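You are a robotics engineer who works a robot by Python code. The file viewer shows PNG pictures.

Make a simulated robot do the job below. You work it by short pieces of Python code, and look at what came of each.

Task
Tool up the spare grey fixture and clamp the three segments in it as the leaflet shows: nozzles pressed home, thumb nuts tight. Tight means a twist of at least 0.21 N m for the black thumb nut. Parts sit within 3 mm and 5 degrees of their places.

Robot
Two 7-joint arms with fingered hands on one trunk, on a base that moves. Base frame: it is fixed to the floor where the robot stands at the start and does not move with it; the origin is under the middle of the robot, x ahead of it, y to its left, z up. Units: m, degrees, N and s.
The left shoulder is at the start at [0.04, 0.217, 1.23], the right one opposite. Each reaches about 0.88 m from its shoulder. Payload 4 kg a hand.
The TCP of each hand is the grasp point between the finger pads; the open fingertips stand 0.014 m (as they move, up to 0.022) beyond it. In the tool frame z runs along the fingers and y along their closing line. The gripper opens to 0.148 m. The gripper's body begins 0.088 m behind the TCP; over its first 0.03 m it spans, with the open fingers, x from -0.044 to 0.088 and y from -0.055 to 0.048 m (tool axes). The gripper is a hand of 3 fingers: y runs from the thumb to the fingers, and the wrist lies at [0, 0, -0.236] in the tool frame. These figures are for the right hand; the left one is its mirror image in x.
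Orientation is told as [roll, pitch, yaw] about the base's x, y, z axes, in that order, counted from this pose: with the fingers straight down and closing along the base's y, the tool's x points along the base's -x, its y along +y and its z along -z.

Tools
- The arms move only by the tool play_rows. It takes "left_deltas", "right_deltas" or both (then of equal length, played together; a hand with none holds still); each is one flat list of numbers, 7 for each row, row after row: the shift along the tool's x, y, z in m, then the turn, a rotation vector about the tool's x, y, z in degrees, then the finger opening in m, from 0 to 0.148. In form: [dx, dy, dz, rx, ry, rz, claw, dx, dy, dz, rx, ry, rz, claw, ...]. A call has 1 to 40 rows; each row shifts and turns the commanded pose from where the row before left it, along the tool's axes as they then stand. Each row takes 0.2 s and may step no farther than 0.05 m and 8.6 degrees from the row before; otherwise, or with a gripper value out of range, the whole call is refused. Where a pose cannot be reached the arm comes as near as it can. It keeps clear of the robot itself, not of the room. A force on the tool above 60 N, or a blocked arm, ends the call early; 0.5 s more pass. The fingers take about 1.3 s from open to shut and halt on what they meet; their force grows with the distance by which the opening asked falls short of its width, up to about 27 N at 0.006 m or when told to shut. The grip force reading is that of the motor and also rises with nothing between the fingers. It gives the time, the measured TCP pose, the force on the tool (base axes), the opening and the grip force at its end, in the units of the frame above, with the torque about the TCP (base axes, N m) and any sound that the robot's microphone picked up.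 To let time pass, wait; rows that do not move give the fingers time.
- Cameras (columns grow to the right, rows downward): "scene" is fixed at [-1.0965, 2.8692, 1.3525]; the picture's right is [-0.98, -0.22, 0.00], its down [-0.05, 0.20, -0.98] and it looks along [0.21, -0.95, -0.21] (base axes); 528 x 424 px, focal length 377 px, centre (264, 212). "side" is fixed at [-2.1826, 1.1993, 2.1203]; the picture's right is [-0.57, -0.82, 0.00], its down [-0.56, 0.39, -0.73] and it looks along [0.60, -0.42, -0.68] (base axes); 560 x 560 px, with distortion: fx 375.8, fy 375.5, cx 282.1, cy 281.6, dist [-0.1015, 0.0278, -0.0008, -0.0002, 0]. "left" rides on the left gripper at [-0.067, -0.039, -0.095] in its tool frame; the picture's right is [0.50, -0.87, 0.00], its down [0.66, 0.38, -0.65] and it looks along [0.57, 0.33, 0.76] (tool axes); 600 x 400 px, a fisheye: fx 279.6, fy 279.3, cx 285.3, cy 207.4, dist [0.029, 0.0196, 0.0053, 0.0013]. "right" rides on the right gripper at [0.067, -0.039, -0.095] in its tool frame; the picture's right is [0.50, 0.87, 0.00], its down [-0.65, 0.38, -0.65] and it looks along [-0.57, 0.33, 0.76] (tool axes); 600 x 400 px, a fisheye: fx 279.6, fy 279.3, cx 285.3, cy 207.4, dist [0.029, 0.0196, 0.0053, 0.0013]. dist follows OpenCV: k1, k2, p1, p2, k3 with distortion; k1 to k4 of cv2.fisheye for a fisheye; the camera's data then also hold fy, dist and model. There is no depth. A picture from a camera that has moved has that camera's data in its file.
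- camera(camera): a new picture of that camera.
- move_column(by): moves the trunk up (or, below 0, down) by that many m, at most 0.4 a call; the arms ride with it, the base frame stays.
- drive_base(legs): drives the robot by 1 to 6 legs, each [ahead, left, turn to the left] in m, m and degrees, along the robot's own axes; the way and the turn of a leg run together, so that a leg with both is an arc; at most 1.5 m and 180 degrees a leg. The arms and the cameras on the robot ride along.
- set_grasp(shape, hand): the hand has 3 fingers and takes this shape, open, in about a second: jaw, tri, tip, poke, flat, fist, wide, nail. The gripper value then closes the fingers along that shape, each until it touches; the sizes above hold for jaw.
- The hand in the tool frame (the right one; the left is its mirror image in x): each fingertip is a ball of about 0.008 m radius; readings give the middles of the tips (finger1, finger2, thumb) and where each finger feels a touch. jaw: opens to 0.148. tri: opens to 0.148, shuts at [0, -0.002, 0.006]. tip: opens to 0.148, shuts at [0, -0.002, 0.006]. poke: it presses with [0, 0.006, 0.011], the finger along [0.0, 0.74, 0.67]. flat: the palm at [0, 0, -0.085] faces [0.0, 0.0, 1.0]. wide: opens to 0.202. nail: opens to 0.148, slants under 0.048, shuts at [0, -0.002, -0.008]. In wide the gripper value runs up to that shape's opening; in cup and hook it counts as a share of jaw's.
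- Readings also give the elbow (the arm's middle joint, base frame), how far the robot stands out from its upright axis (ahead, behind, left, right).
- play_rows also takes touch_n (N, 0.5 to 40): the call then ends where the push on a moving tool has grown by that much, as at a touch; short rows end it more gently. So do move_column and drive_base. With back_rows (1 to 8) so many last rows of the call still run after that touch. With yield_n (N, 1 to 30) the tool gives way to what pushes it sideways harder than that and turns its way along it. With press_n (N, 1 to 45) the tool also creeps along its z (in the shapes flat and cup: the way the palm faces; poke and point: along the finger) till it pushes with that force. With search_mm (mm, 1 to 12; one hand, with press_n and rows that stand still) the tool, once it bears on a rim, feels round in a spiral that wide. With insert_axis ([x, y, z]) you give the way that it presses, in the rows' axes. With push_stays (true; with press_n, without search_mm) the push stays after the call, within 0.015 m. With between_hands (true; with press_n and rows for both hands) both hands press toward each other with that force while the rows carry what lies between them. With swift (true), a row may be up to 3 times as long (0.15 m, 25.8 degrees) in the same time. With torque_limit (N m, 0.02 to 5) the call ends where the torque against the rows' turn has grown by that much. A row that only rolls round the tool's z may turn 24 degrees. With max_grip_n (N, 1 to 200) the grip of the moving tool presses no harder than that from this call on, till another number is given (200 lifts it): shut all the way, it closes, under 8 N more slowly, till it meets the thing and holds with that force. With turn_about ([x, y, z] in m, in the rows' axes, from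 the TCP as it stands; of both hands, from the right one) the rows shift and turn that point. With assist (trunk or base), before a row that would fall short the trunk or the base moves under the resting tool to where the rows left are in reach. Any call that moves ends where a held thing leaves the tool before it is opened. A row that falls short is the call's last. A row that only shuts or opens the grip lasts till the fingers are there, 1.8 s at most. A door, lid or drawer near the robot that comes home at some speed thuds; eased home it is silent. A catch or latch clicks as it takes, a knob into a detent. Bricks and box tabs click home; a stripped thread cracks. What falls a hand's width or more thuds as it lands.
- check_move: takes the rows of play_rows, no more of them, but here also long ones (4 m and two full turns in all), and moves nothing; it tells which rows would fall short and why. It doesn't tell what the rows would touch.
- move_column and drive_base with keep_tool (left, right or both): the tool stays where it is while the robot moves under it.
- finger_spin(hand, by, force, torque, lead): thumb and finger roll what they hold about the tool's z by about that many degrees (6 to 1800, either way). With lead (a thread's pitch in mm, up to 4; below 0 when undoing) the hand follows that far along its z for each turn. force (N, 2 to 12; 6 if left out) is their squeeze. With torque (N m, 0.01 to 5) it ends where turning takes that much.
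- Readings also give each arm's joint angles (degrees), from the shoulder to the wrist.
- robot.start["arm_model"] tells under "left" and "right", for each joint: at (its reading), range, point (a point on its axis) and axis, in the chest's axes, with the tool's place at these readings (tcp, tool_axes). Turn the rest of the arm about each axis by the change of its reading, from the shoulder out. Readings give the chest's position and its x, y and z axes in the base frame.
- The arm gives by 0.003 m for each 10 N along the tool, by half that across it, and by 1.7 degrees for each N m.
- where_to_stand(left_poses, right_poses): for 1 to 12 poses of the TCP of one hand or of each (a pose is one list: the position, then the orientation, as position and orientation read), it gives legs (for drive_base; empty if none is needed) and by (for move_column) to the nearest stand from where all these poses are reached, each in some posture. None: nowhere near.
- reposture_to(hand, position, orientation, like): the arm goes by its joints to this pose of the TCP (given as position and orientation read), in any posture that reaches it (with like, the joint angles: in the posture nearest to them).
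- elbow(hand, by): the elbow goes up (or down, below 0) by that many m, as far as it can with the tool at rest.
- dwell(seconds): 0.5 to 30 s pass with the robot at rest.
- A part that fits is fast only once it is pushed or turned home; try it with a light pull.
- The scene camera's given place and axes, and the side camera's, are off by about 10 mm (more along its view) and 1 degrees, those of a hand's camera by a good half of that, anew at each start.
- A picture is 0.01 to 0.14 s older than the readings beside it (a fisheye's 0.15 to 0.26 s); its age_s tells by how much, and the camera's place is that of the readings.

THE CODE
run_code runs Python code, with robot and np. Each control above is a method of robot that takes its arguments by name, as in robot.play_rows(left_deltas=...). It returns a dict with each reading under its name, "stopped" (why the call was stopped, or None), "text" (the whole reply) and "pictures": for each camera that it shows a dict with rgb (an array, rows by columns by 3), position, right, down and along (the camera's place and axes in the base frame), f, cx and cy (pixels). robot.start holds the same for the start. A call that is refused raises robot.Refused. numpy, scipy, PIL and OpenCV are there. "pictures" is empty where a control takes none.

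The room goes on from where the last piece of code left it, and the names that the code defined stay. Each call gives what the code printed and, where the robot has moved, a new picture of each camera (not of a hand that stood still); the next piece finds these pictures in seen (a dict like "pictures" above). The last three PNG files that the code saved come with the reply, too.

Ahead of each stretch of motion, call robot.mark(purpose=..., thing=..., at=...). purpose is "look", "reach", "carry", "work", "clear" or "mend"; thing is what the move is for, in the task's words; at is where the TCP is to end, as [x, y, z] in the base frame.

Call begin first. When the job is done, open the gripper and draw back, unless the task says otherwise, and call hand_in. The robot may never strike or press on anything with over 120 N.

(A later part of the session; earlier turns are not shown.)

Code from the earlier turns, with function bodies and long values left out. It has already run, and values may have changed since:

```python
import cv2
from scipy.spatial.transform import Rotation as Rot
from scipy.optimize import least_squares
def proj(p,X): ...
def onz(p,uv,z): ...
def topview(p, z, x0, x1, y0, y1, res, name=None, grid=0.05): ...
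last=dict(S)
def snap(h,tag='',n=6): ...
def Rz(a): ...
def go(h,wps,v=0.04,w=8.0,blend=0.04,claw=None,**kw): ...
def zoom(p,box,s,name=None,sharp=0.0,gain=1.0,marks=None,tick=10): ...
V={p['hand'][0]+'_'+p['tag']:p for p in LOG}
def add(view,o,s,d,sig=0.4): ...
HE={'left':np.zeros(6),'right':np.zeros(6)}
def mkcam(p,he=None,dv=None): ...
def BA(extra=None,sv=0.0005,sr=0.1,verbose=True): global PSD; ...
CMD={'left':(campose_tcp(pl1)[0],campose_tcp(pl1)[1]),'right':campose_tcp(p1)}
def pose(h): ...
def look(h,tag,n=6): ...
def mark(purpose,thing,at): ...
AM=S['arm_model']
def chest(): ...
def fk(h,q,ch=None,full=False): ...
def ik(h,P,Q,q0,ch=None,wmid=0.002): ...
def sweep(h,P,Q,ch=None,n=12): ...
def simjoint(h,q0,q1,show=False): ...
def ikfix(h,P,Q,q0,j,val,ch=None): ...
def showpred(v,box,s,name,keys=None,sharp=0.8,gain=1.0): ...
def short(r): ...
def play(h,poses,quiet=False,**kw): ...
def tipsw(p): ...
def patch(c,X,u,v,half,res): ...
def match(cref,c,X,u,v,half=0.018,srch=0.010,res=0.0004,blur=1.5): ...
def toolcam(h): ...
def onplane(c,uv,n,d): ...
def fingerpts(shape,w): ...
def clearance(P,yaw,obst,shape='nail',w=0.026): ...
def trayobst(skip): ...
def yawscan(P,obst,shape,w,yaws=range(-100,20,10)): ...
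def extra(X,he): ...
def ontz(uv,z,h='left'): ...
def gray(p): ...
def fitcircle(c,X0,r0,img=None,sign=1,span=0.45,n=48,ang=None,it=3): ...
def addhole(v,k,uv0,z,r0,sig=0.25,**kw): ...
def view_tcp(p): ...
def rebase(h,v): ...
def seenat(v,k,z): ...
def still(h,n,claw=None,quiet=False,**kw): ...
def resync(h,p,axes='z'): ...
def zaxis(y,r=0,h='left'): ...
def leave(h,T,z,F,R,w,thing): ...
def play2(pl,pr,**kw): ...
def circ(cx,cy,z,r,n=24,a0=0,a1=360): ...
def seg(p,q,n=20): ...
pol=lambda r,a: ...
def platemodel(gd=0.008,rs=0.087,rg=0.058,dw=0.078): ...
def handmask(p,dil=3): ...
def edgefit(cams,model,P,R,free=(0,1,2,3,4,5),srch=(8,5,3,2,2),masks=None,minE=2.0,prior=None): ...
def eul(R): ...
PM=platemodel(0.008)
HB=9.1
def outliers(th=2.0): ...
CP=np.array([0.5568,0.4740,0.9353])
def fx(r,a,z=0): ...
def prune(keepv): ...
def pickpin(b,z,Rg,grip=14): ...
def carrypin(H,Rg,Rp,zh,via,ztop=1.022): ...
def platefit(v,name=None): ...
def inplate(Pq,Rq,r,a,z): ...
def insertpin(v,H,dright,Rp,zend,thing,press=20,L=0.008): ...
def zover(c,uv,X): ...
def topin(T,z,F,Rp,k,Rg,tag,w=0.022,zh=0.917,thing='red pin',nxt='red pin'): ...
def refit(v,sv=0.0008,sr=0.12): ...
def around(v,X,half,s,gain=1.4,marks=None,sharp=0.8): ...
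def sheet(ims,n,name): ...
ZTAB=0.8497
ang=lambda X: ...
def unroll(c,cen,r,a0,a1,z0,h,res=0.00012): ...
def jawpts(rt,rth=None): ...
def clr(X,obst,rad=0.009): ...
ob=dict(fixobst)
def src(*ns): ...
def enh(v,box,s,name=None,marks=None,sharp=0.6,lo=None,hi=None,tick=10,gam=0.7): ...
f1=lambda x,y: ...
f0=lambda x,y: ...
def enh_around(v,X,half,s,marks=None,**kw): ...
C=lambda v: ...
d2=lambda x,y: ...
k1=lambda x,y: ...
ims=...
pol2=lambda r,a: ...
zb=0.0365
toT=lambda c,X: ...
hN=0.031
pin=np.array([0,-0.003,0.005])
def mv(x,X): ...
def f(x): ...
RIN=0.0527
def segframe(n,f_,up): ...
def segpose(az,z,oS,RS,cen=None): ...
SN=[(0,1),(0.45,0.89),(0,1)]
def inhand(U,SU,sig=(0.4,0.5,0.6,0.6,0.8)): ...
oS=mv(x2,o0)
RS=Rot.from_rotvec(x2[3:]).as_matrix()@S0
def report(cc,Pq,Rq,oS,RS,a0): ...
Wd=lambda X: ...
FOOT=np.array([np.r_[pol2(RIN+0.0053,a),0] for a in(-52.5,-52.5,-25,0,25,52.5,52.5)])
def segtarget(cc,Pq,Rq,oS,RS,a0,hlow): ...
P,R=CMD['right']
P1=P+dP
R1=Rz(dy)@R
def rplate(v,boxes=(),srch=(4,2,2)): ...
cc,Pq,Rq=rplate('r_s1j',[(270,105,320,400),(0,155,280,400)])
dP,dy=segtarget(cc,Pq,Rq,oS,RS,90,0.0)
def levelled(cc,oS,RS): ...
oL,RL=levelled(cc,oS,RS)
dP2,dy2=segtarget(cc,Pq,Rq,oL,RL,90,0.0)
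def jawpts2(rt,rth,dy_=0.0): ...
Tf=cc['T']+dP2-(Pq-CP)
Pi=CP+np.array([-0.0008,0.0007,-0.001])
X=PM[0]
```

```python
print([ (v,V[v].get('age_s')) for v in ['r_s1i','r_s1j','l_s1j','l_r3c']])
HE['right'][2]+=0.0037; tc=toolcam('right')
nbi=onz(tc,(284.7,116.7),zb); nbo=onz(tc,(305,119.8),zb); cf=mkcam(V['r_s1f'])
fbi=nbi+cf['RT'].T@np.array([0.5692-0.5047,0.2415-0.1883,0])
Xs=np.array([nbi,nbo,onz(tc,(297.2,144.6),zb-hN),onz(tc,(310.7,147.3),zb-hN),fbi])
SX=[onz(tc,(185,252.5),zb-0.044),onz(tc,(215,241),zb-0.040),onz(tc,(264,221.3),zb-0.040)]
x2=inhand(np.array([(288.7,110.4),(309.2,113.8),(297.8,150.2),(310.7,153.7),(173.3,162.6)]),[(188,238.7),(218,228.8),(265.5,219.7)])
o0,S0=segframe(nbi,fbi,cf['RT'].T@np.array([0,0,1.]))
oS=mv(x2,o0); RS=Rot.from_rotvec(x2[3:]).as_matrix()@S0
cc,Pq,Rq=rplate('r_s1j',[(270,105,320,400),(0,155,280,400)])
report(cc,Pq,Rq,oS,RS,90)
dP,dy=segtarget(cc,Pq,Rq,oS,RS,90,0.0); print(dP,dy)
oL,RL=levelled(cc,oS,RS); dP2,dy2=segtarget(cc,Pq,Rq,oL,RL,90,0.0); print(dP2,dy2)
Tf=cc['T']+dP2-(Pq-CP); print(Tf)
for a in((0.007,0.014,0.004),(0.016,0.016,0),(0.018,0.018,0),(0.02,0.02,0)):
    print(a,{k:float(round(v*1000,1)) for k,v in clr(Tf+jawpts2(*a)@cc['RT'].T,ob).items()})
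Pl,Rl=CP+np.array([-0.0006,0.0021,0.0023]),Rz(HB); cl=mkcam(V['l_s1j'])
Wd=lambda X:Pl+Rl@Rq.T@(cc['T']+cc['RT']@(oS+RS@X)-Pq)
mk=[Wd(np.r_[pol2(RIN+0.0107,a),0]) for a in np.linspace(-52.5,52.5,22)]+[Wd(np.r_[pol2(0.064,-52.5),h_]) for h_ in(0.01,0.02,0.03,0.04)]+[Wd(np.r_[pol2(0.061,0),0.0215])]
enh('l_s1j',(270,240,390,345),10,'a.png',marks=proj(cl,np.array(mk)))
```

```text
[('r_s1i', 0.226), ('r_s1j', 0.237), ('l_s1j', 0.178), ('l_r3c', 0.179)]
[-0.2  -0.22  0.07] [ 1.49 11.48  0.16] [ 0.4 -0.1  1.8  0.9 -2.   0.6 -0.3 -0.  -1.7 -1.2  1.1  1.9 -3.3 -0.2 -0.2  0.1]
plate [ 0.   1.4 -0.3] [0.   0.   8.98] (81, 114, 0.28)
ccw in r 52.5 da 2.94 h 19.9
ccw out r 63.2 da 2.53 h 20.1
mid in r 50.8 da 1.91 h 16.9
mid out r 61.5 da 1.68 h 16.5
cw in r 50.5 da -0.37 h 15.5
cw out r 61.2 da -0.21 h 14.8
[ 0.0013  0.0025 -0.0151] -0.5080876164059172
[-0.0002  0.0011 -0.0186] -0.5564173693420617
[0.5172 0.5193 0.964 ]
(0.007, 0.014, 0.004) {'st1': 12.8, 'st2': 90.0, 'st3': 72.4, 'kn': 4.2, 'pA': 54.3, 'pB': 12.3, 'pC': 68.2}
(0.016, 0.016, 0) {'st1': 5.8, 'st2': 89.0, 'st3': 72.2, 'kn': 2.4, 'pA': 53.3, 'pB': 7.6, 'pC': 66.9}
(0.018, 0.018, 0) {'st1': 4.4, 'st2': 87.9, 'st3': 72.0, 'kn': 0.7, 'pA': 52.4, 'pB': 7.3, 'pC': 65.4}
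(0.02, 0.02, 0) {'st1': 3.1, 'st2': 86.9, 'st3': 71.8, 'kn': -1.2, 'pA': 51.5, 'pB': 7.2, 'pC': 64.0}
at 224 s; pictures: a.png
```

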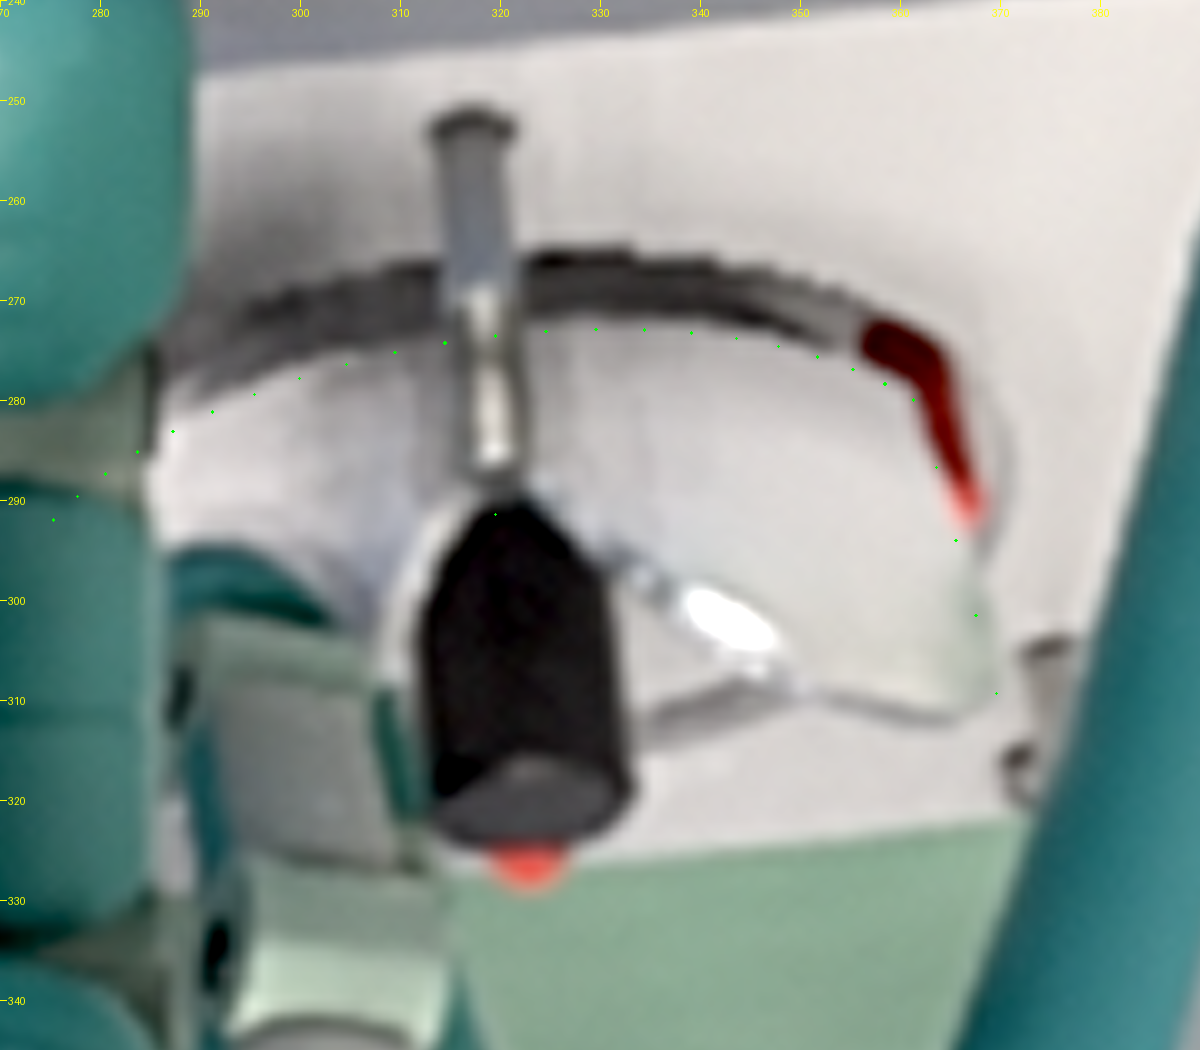

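```python
P,R=CMD['right']; R1=Rz(-0.4)@R
A_=P+[0.0009,0.0018,-0.004]; B_=P+[0.0009,0.0018,-0.015]; C_=P+[-0.0005,0.0004,-0.0188]; D_=C_+[0,0,-0.0012]
mark('carry','segment',C_)
ps=[(0.5*(P+A_),R1,0.0),(A_,R1,0.0)]+[(A_+(B_-A_)*t,R1,0.0) for t in(0.33,0.66,1.0)]+[(0.5*(B_+C_),R1,0.0),(C_,R1,0.0),(D_,R1,0.0)]
r=play('right',ps,touch_n=8)
r=still('right',2)
pb=look('right','s1k'); pl=look('left','s1k')
enh('r_s1k',(100,60,340,280),5,'a.png',lo=20,hi=200)
enh('l_s1k',(270,240,390,345),9,'b.png')
```

```text
t=226.2 right pos=[0.5149, 0.5199, 0.9662] ori=[1.2, -8.1, 41.3] F=[1.6, 1.3, 2.0] T=[0.05, 0.05, 0.0] w=0.0138 g=26.7 | stopped: None | J [91.3, -7.3, -95.8, 84.9, -123.3, 94.6, 121.1] 
   right_touch: [-, -, [-0.0002, -0.0087, 0.006]] 
   right joints allow a turn about the tool's z of: [70.0, -300.0]
t=226.7 right pos=[0.5149, 0.52, 0.9662] ori=[1.2, -8.1, 41.3] F=[0.8, 0.4, 2.4] T=[0.03, 0.02, -0.01] w=0.0138 g=26.7 | stopped: None | J [91.3, -7.3, -95.8, 84.8, -123.3, 94.6, 121.1] 
   right_mean force: [1.08, 0.04, 2.71] 
   right_touch: [-, -, [0.0003, -0.0091, 0.0057]] 
   right joints allow a turn about the tool's z of: [70.0, -300.0]
 look s1k cam-cmd mm [-2.15 -0.17  3.44] deg [ 0.09 -0.11  0.16] | read-cmd [-2.89 -0.17  4.61] [ 0.23 -0.06  0.18]
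 look s1k cam-cmd mm [0.06 0.61 0.48] deg [-0.28 -0.01  0.23] | read-cmd [1.4 1.6 1. ] [-0.22 -0.01  0.3 ]
at 227 s; pictures: scene, right, side, a.png, b.png
```

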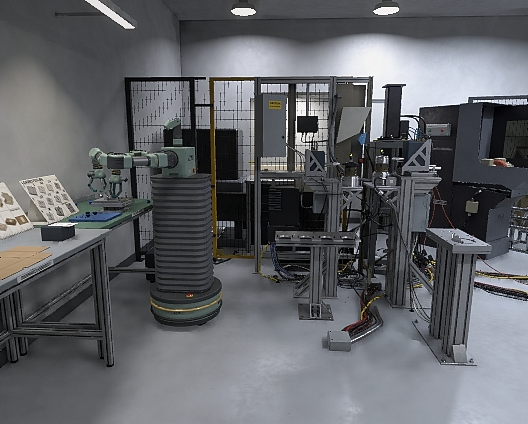

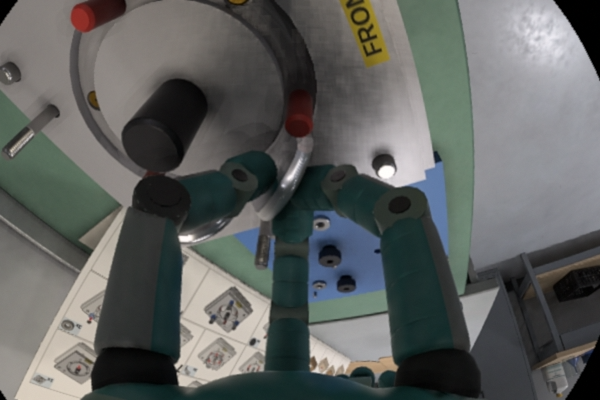

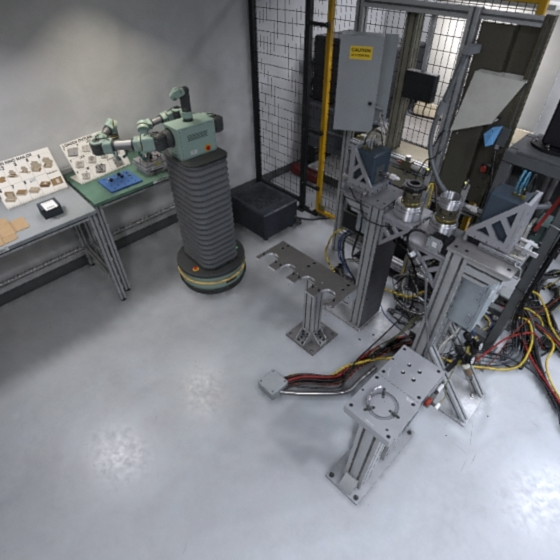

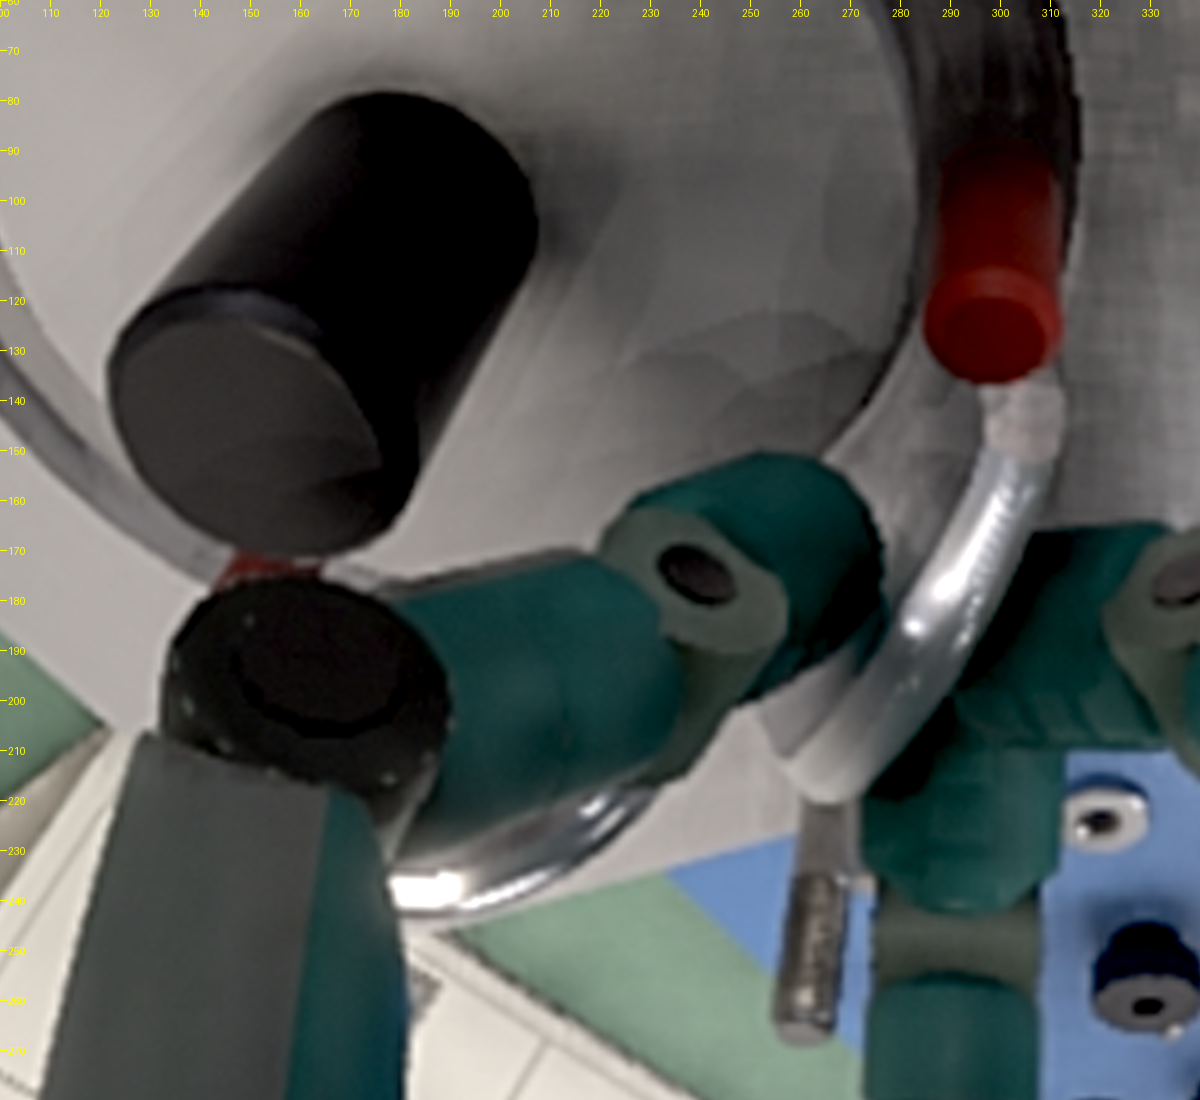

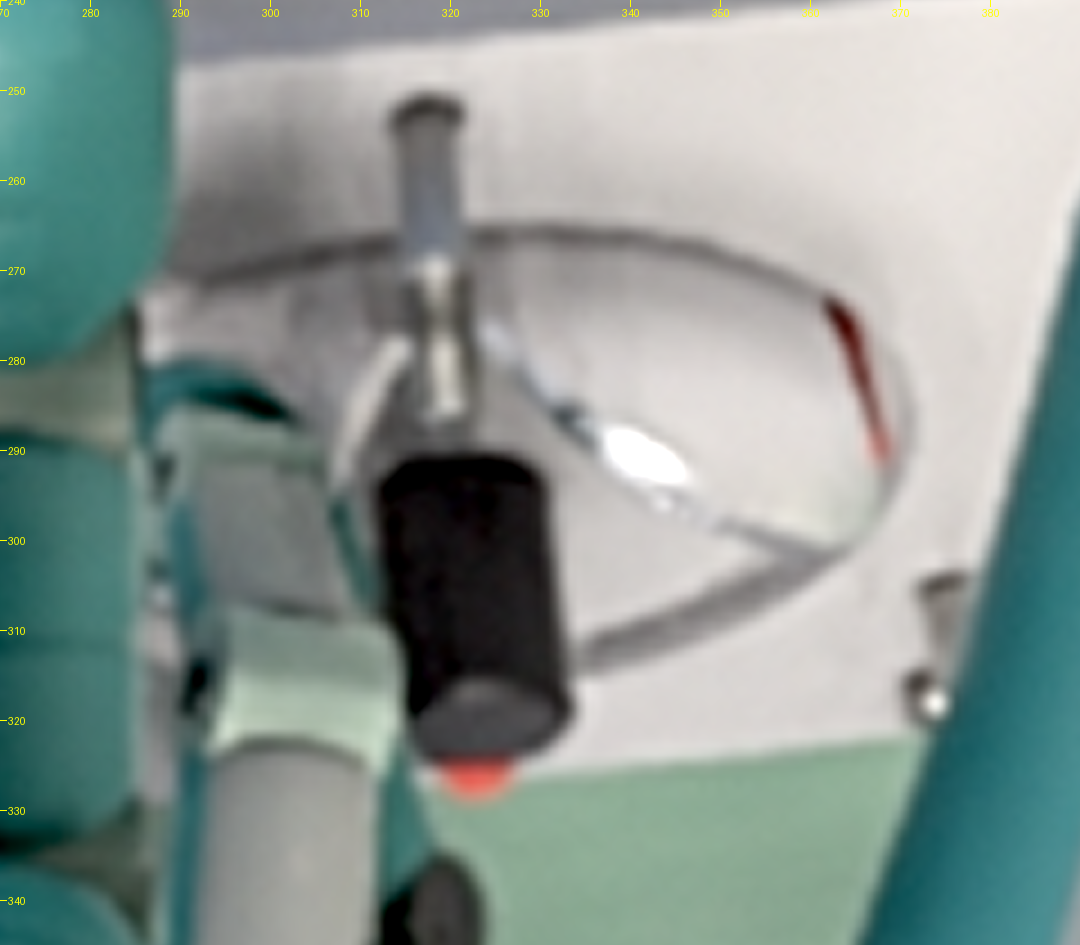

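```python
cc,Pq,Rq=rplate('r_s1k',[(270,125,320,400),(0,165,280,400)])
enh('r_s1k',(170,130,325,260),8,'a.png',lo=20,hi=200)
f8=lambda x,y:np.array([170+x/8,130+y/8])
def inhand2(obs):
    def f(x):
        return np.r_[[(proj(tc,mv(x,X))-u)@np.array(n)/0.5 for X,u,n in obs],x[:3]/0.0005,(x[3:]-x2[3:]*[0.8,0.7,1])/np.radians([1,5,0.5])]
    s=least_squares(f,np.zeros(6),x_scale=1e-3); print(np.round(s.x[:3]*1000,2),np.round(np.degrees(s.x[3:]),2),np.round(s.fun,1)); return s.x
x3=inhand2([(SX[0],(187,243.3),SN[0]),(SX[1],(217,232.3),SN[1]),(SX[2],(266,220.3),SN[2])])
report(cc,Pq,Rq,mv(x3,o0),Rot.from_rotvec(x3[3:]).as_matrix()@S0,90)
```

```text
plate [-1.9  0.7  0.1] [0.   0.   9.02] (70, 100, 0.4)
[-0.44 -0.27 -0.38] [1.04 8.59 0.5 ] [-0.5  1.1 -0.9 -0.9 -0.5 -0.8 -0.2  0.1  0.7]
ccw in r 53.0 da 0.35 h 2.3
ccw out r 63.7 da 0.23 h 2.4
mid in r 52.3 da 0.30 h 1.5
mid out r 63.0 da 0.19 h 1.4
cw in r 52.0 da -0.28 h 1.0
cw out r 62.7 da -0.29 h 0.9
at 227 s; pictures: a.png
```

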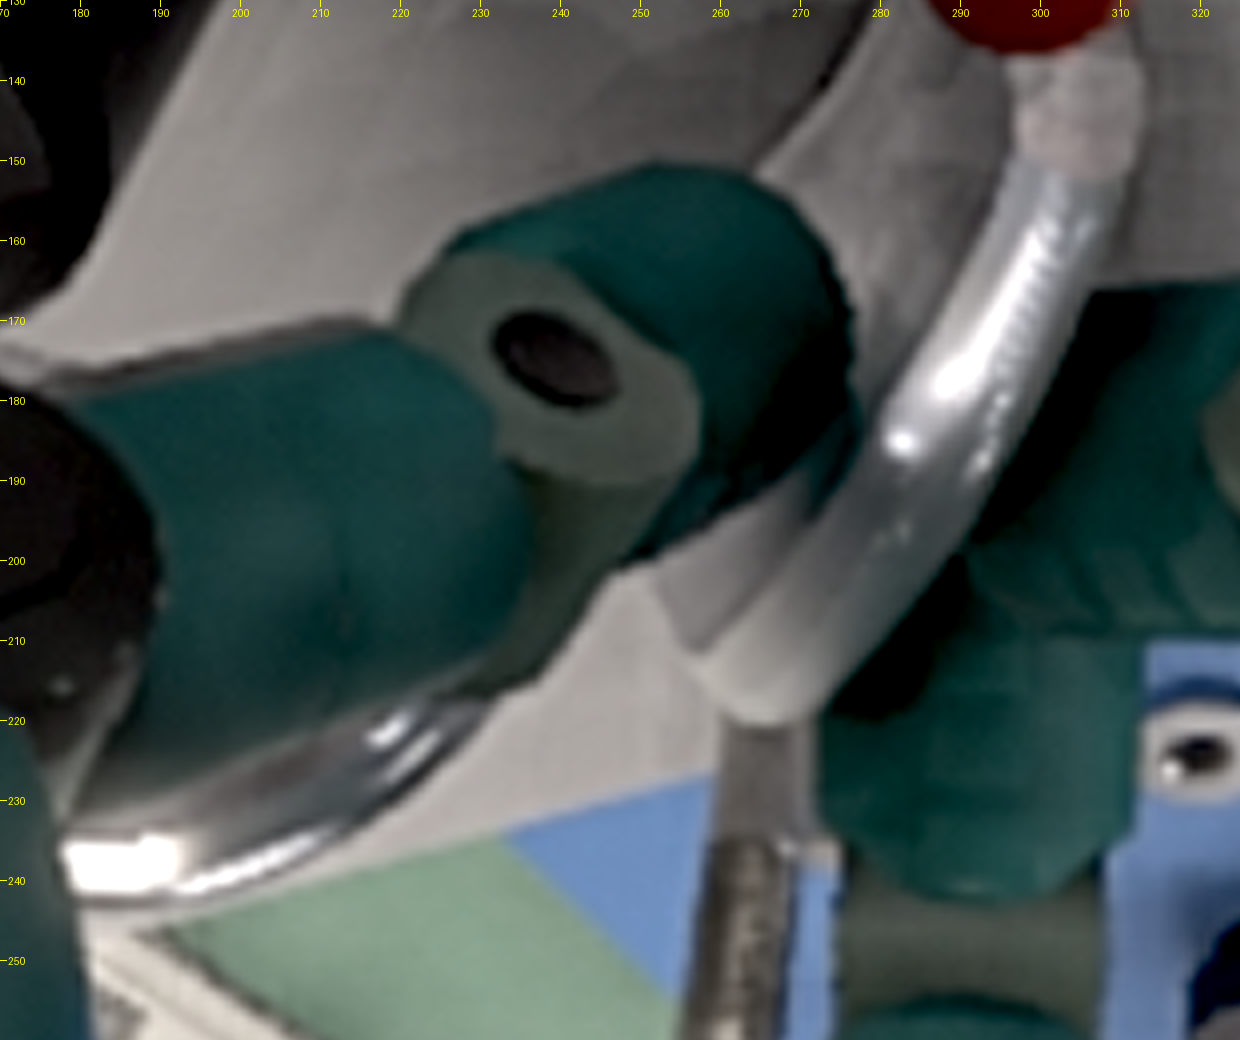

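```python
def visible(X):
    out=[]
    for v in V:
        c=mkcam(V[v]); uv=proj(c,X); d=np.linalg.norm(c['position']-X)
        if 15<uv[0]<585 and 15<uv[1]<385 and np.hypot(uv[0]-285,uv[1]-207)<320:
            i=np.round(uv).astype(int)
            if not handmask(c)[i[1],i[0]]: out.append((round(d,3),v))
    return sorted(out)
X2=np.array([0.80,0.28,0.87]); X3=np.array([0.93,0.09,0.87])
v2=visible(X2); v3=visible(X3); print(v2); print(v3)
ims=[]; 
for d,v in v2[:9]: ims.append(enh_around(v,X2,60,4)[0])
sheet(ims,3,'a.png')
ims=[]; 
for d,v in v3[:9]: ims.append(enh_around(v,X3,60,4)[0])
sheet(ims,3,'b.png')
```

```text
Traceback (most recent call last):
  File "code111", line 10, in <module>
    v2=visible(X2); v3=visible(X3); print(v2); print(v3)
  File "code111", line 7, in visible
    if not handmask(c)[i[1],i[0]]: out.append((round(d,3),v))
           ~~~~~~~~^^^
  File "code59", line 18, in handmask
    s=p['f32']; r,g,b=s[...,0],s[...,1],s[...,2]
      ~^^^^^^^
KeyError: 'f32'
at 227 s; pictures: none, as the robot has not moved
```

```python
for v in V:
    if 'f32' not in V[v]: V[v]['f32']=V[v]['rgb'].astype(np.float32)
v2=visible(X2); v3=visible(X3); print(v2); print(v3)
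ims=[]; 
for d,v in v2[:9]: ims.append(enh_around(v,X2,60,4)[0])
sheet(ims,3,'a.png')
ims=[]; 
for d,v in v3[:9]: ims.append(enh_around(v,X3,60,4)[0])
sheet(ims,3,'b.png')
```

```text
[(np.float64(0.331), 'r_k4'), (np.float64(0.351), 'r_k2'), (np.float64(0.363), 'r_k3'), (np.float64(0.372), 'l_r1c'), (np.float64(0.376), 'r_s1a'), (np.float64(0.376), 'r_s1b'), (np.float64(0.387), 'l_r1b'), (np.float64(0.387), 'r_k1'), (np.float64(0.463), 'l_r3c'), (np.float64(0.473), 'r_park'), (np.float64(0.475), 'l_r3b'), (np.float64(0.553), 'r_stand1'), (np.float64(0.587), 'l_r1a'), (np.float64(0.637), 'l_s1i'), (np.float64(0.637), 'l_s1j'), (np.float64(0.637), 'l_s1k'), (np.float64(0.637), 'l_w6'), (np.float64(0.66), 'l_wait1'), (np.float64(0.66), 'l_wait2'), (np.float64(0.66), 'l_wait3'), (np.float64(0.66), 'l_wait4'), (np.float64(0.661), 'l_r2a'), (np.float64(0.661), 'l_wait5'), (np.float64(0.731), 'l_r3a')]
[(np.float64(0.362), 'r_k1'), (np.float64(0.543), 'r_park'), (np.float64(0.582), 'l_r1c'), (np.float64(0.592), 'l_r1b'), (np.float64(0.631), 'l_r2d'), (np.float64(0.635), 'l_r2c'), (np.float64(0.64), 'l_r2b'), (np.float64(0.679), 'l_r3c'), (np.float64(0.687), 'l_r3b'), (np.float64(0.702), 'r_stand1'), (np.float64(0.725), 'r_start'), (np.float64(0.812), 'l_r1a'), (np.float64(0.853), 'l_s1i'), (np.float64(0.853), 'l_s1j'), (np.float64(0.853), 'l_s1k'), (np.float64(0.853), 'l_w6'), (np.float64(0.876), 'l_wait1'), (np.float64(0.876), 'l_wait2'), (np.float64(0.876), 'l_wait3'), (np.float64(0.876), 'l_wait4'), (np.float64(0.877), 'l_wait5')]
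at 227 s; pictures: a.png, b.png
```

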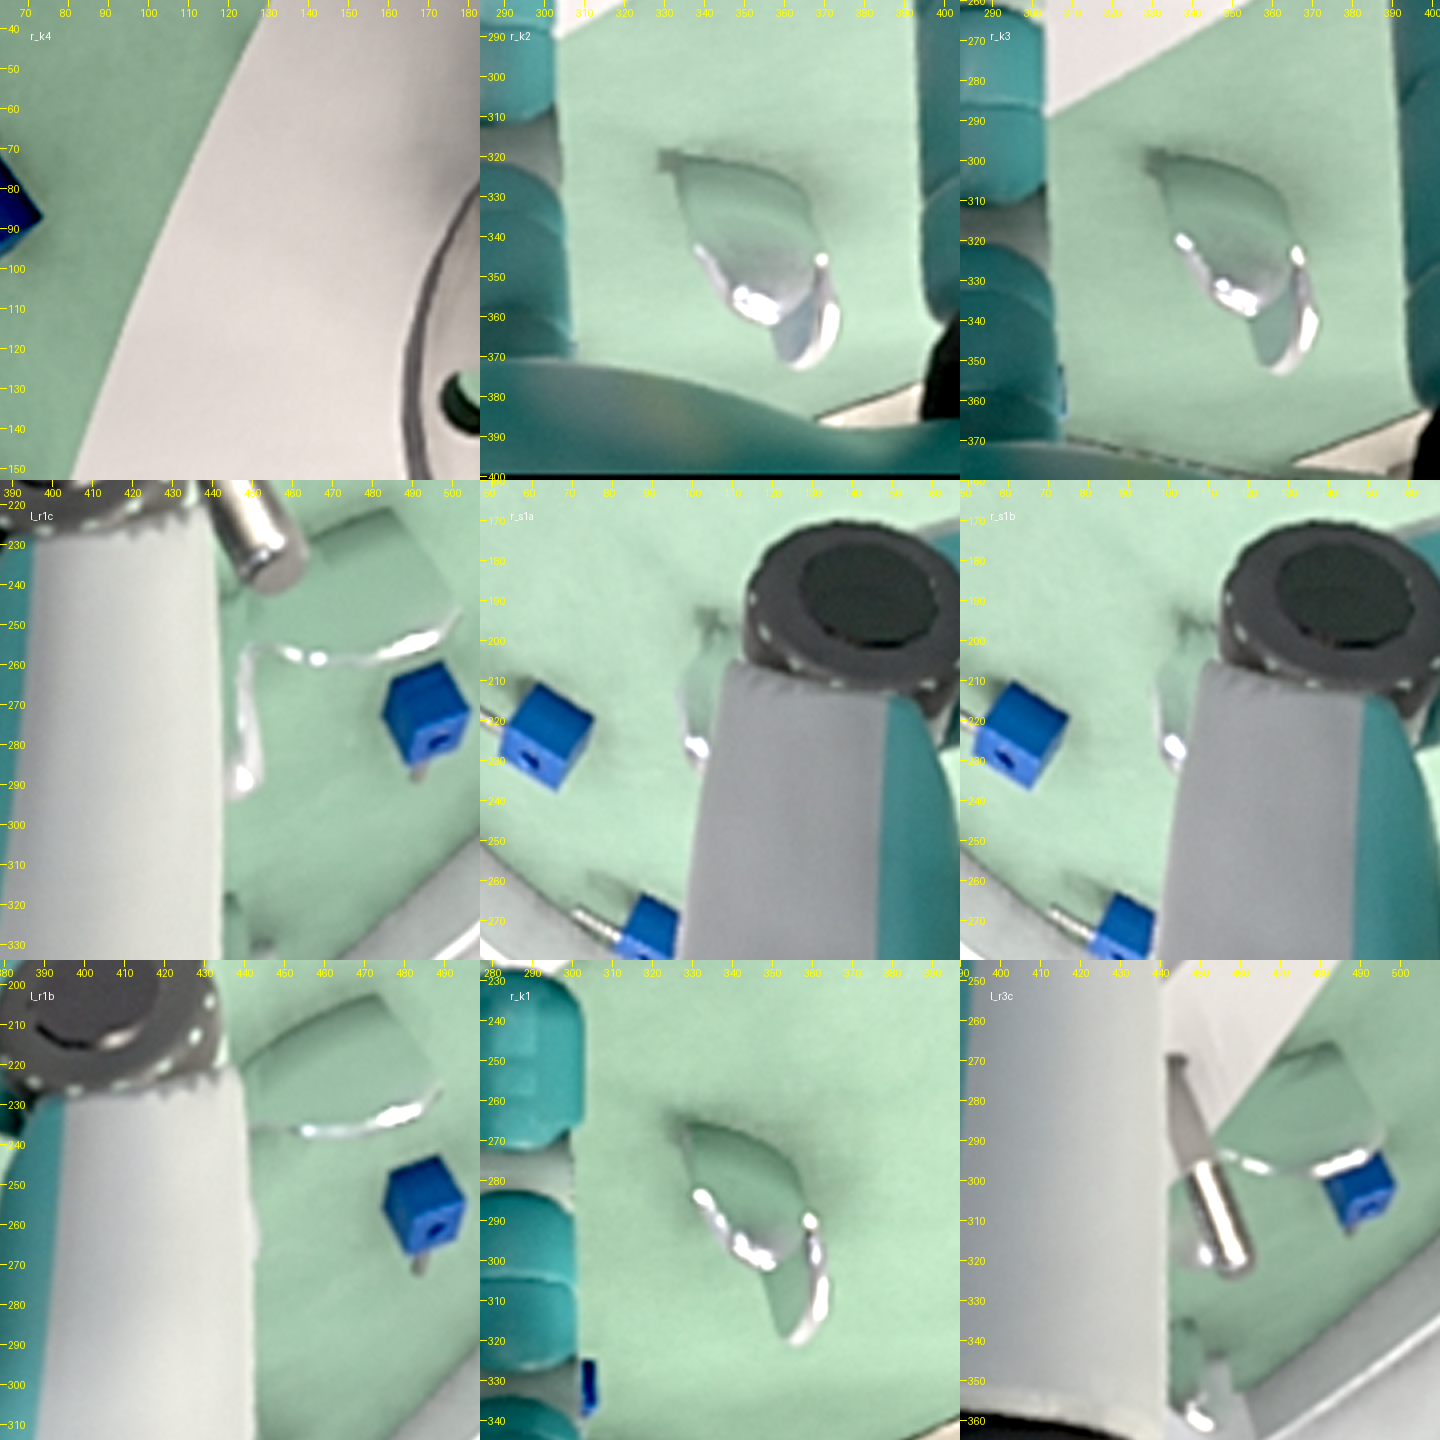

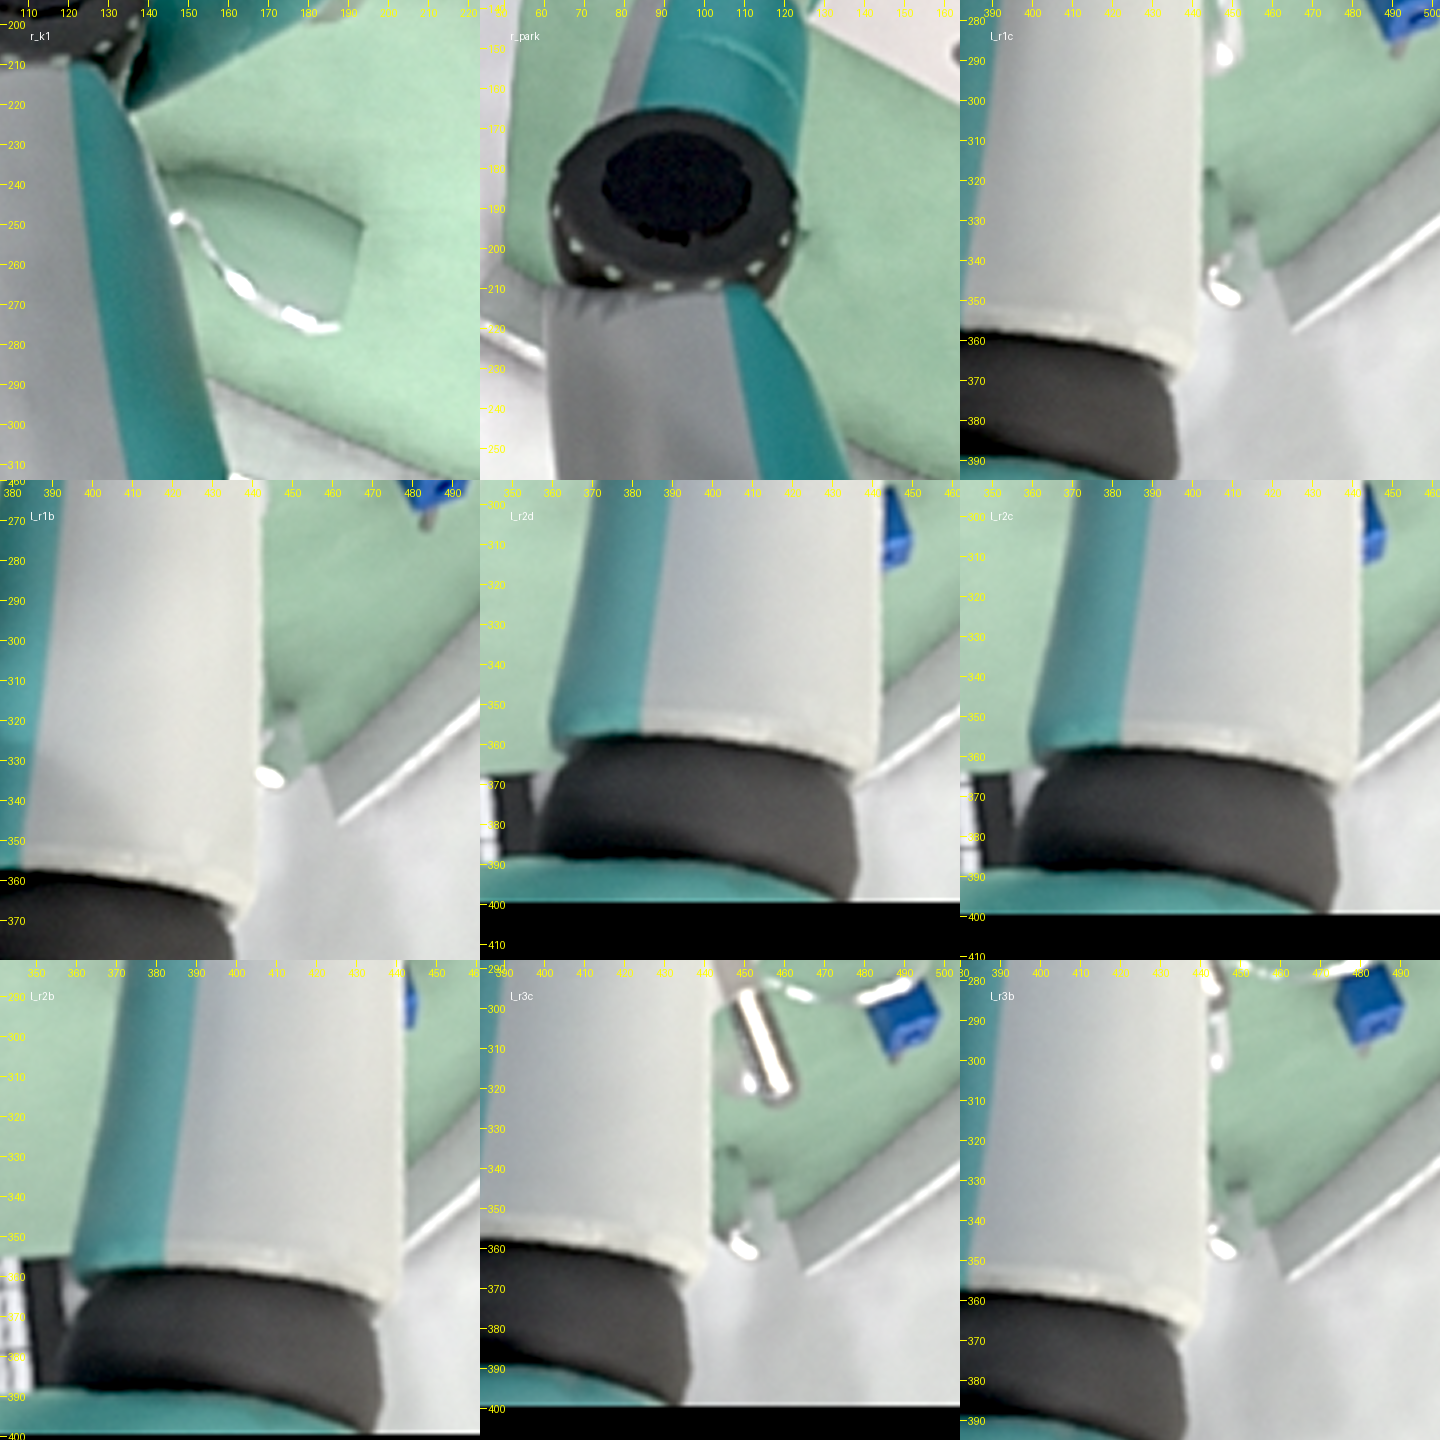

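```python
ROUT=RIN+0.0107
PA=[-52.5,-45,-37,-29,-21,-14,-8,-3,0.5,4,9,14,19,25,32,40,47,52.5]; PH=[41,43,44,43.5,40.5,35.5,28.5,23,21.3,23.5,30,37,41,42.5,41.5,38,34.5,31]
def segwire(n=4):
    A=np.linspace(-52.5,52.5,22); H=np.interp(A,PA,PH)/1000
    return np.array([np.r_[pol2(RIN,a),0] for a in A]+[np.r_[pol2(ROUT,a),0] for a in A]+[np.r_[pol2(0.060,a),h_] for a,h_ in zip(A,H)])
SW=segwire()
KP={'ccwo':np.r_[pol2(ROUT,52.5),0],'ccwi':np.r_[pol2(RIN,52.5),0],'cwo':np.r_[pol2(ROUT,-52.5),0],'cwi':np.r_[pol2(RIN,-52.5),0],'notch':np.r_[pol2(0.0605,0),0.0215]}
def segW(x,X): return np.array(X)@Rz(x[2]).T+[x[0],x[1],ZTAB]
def segfit(obs,x0):
    s=least_squares(lambda x:np.concatenate([proj(C(v),segW(x,KP[k]))-np.array(uv) for v,k,uv in obs]),x0,x_scale=[1e-3,1e-3,1]); print(s.x,np.round(s.fun,1)); return s.x
S2=segfit([('l_r1c','cwo',(483.8,220.8)),('l_r1c','notch',(449,257)),('l_r1b','cwo',(473.3,202.8)),('r_k1','ccwo',(327.8,265.5)),('r_k1','notch',(359.5,290)),('r_k3','notch',(366.3,323.8)),('r_k3','ccwo',(333,298))],[0.83,0.28,170])
S3=segfit([('r_k1','cwo',(193.8,249.5)),('r_k1','notch',(148,248.3))],[0.96,0.09,190])
ims=[enh_around(v,segW(S2,[0.045,0,0.02]),50,4.8,marks=segW(S2,SW))[0] for v in('r_k1','l_r1c','r_stand1')]+[enh_around(v,segW(S3,[0.045,0,0.02]),50,4.8,marks=segW(S3,SW))[0] for v in('r_k1','r_stand1','r_start')]
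sheet(ims,3,'a.png')
```

```text
[  0.8428   0.2992 169.4162] [-0.5 -1.2  1.6  1.1 -1.4 -1.2  1.2 -1.3 -1.3 -0.3 -1.8 -0.2  0.6  0. ]
[  0.9773   0.1157 227.3652] [-0.3 -0.1  0.3  0. ]
at 227 s; pictures: a.png
```

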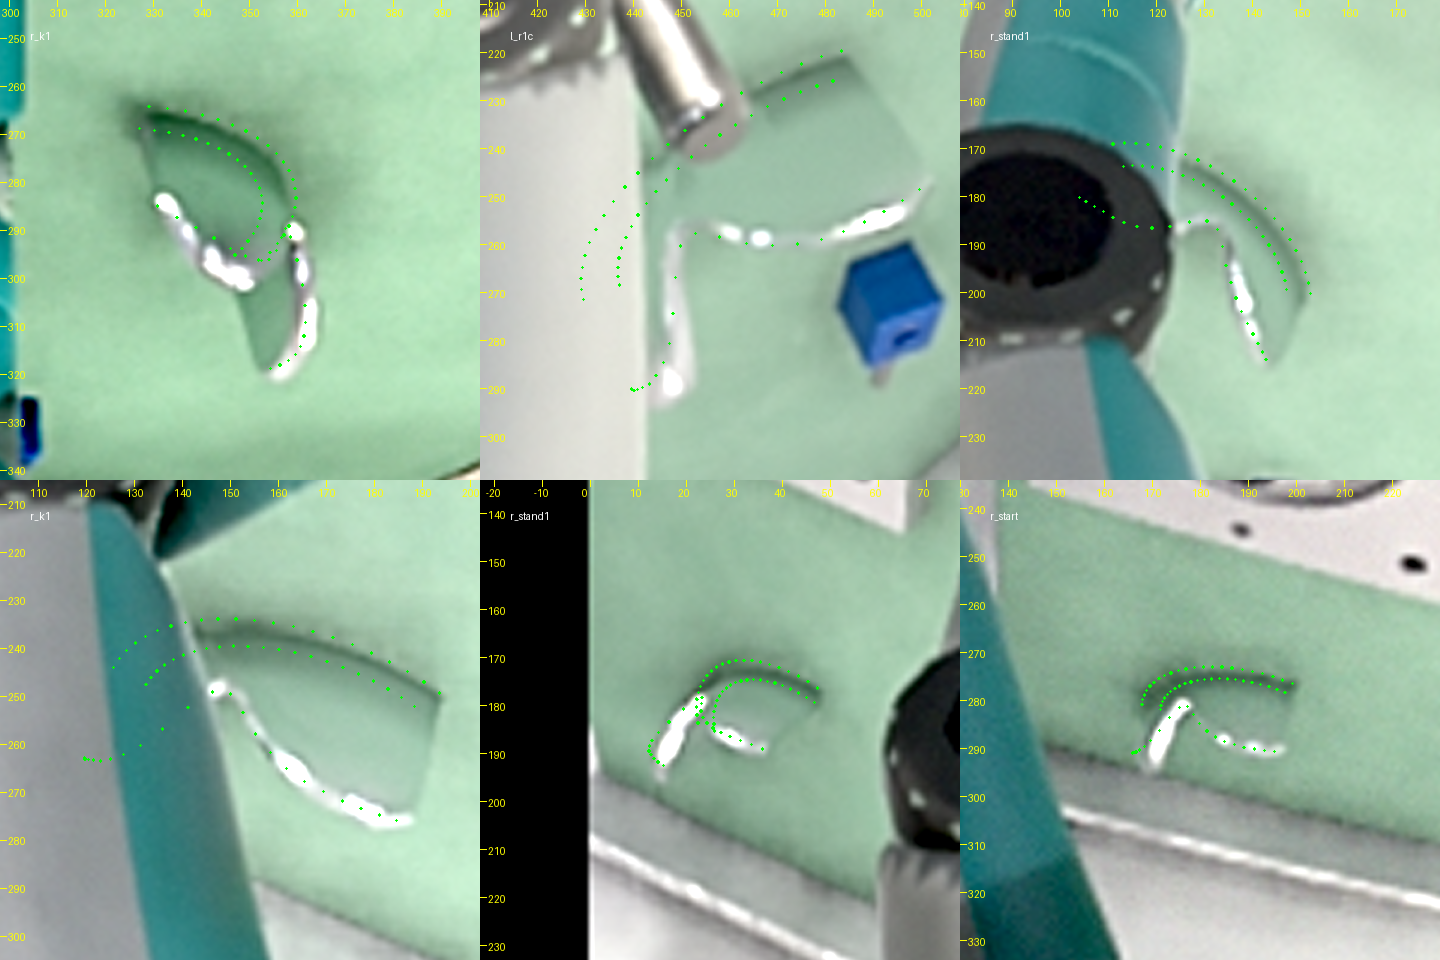

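```python
q=np.array(last['right_joint angles']); P_,Q_,pts,axs=fk('right',q,full=True); print(np.round(pts,3),P_,AM['right']['range'])
print('upper',np.linalg.norm(pts[3]-pts[1]),'fore',np.linalg.norm(pts[5]-pts[3]),'hand',np.linalg.norm(P_-pts[5]))
def grip(S,off): return np.r_[S[:2]+pol2(0.0595,S[2]+off),ZTAB+0.036],S[2]+off-90
def pl_(P,yaw): return [*map(float,P),0.0,0.0,float((yaw+180)%360-180)]
for off in(32,-32):
    poses=[pl_(*grip(S2,off)),pl_(*grip(S3,off)),pl_(np.r_[CP[:2]+pol2(0.0595,339+off),0.964],249+off),pl_(np.r_[CP[:2]+pol2(0.0595,219+off),0.964],129+off)]
    print(off,np.round(poses,3)); r=robot.where_to_stand(right_poses=poses); print(r['text'][:400])
    r=robot.where_to_stand(right_poses=poses+[pl_([0.898,0.275,0.862],90),pl_([0.947,0.388,0.862],90),pl_([0.483,0.12,0.862],90)]); print(r['text'][:400])
print(last['stands out'] if 'stands out' in last else [k for k in last])
```

```text
[[0.154 0.16  1.226]
 [0.164 0.09  1.226]
 [0.27  0.119 1.228]
 [0.508 0.215 1.23 ]
 [0.523 0.308 1.222]
 [0.491 0.493 1.203]
 [0.496 0.499 1.149]] [0.5133 0.5183 0.97  ] [[-66.0, 170.0], [-23.0, 147.0], [-147.0, 147.0], [2.0, 144.0], [-164.0, 164.0], [-164.0, 164.0], [-172.0, 172.0]]
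upper 0.366438291133206 fore 0.279458109440885 hand 0.23570773955114285
32 [[  0.787   0.278   0.886   0.      0.    111.416]
 [  0.966   0.057   0.886   0.      0.    169.365]
 [  0.615   0.485   0.964   0.      0.    -79.   ]
 [  0.537   0.418   0.964   0.      0.    161.   ]]
legs: [[0.15, -0.075, 0.0], [0.0, 0.0, 15.0]]
by: -0.2
legs: None
by: None
-32 [[   0.799    0.339    0.886    0.       0.      47.416]
 [   0.92     0.1      0.886    0.       0.     105.365]
 [   0.593    0.426    0.964    0.       0.    -143.   ]
 [   0.498    0.467    0.964    0.       0.      97.   ]]
legs: [[0.15, -0.075, 0.0], [0.0, 0.0, 15.0]]
by: -0.2
legs: [[0.15, 0.0, 0.0], [0.0, 0.0, 90.0]]
by: -0.3
[0.53, 0.276, 0.595, 0.276]
at 227 s; pictures: scene, side
```

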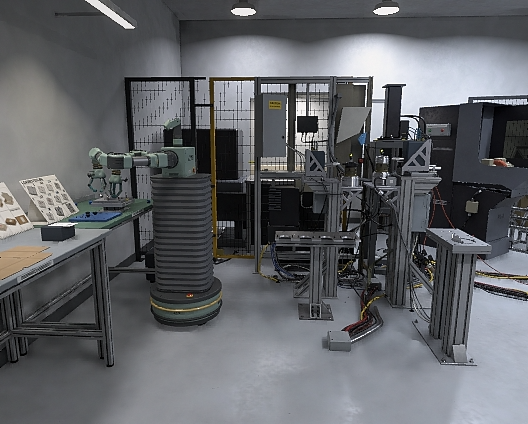

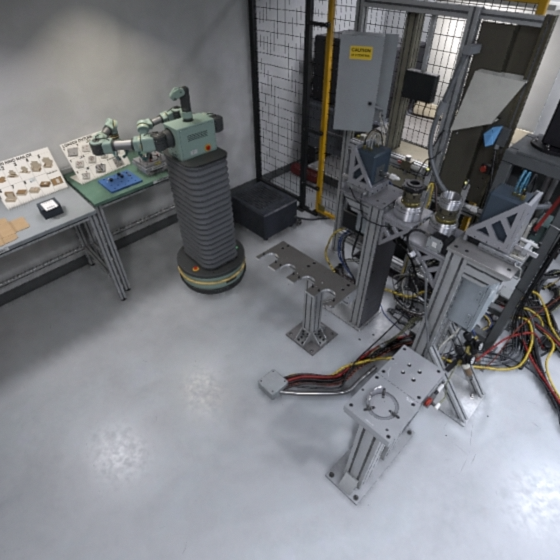

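```python
sc_=snap('scene','u1',8); sd_=snap('side','u1',8)
hb=np.radians(8.7); e0=np.array([0.415,0.3]); ed=np.array([-np.sin(hb),np.cos(hb)])
edge=[np.r_[e0+ed*t,ZTAB] for t in np.arange(-0.5,0.75,0.05)]+[np.r_[e0+ed*t,0] for t in np.arange(-0.5,0.75,0.05)]
bc=np.array([0.0946,0.2994])
ring=[np.r_[bc+pol2(0.276,a),0.0] for a in range(0,360,10)]+[np.r_[bc+pol2(0.2,a),ZTAB] for a in range(0,360,10)]
zoom(sc_,(40,120,250,350),5,'a.png',0.5,gain=1.7,marks=proj(sc_,np.array(edge+ring)))
zoom(sd_,(60,90,280,320),5,'b.png',0.5,gain=1.6,marks=proj(sd_,np.array(edge+ring)))
topview(mkcam(V['r_s1f']),ZTAB,0.0,0.6,0.0,0.7,0.0006,'c.png')
```

```text
at 227 s; pictures: a.png, b.png, c.png
```

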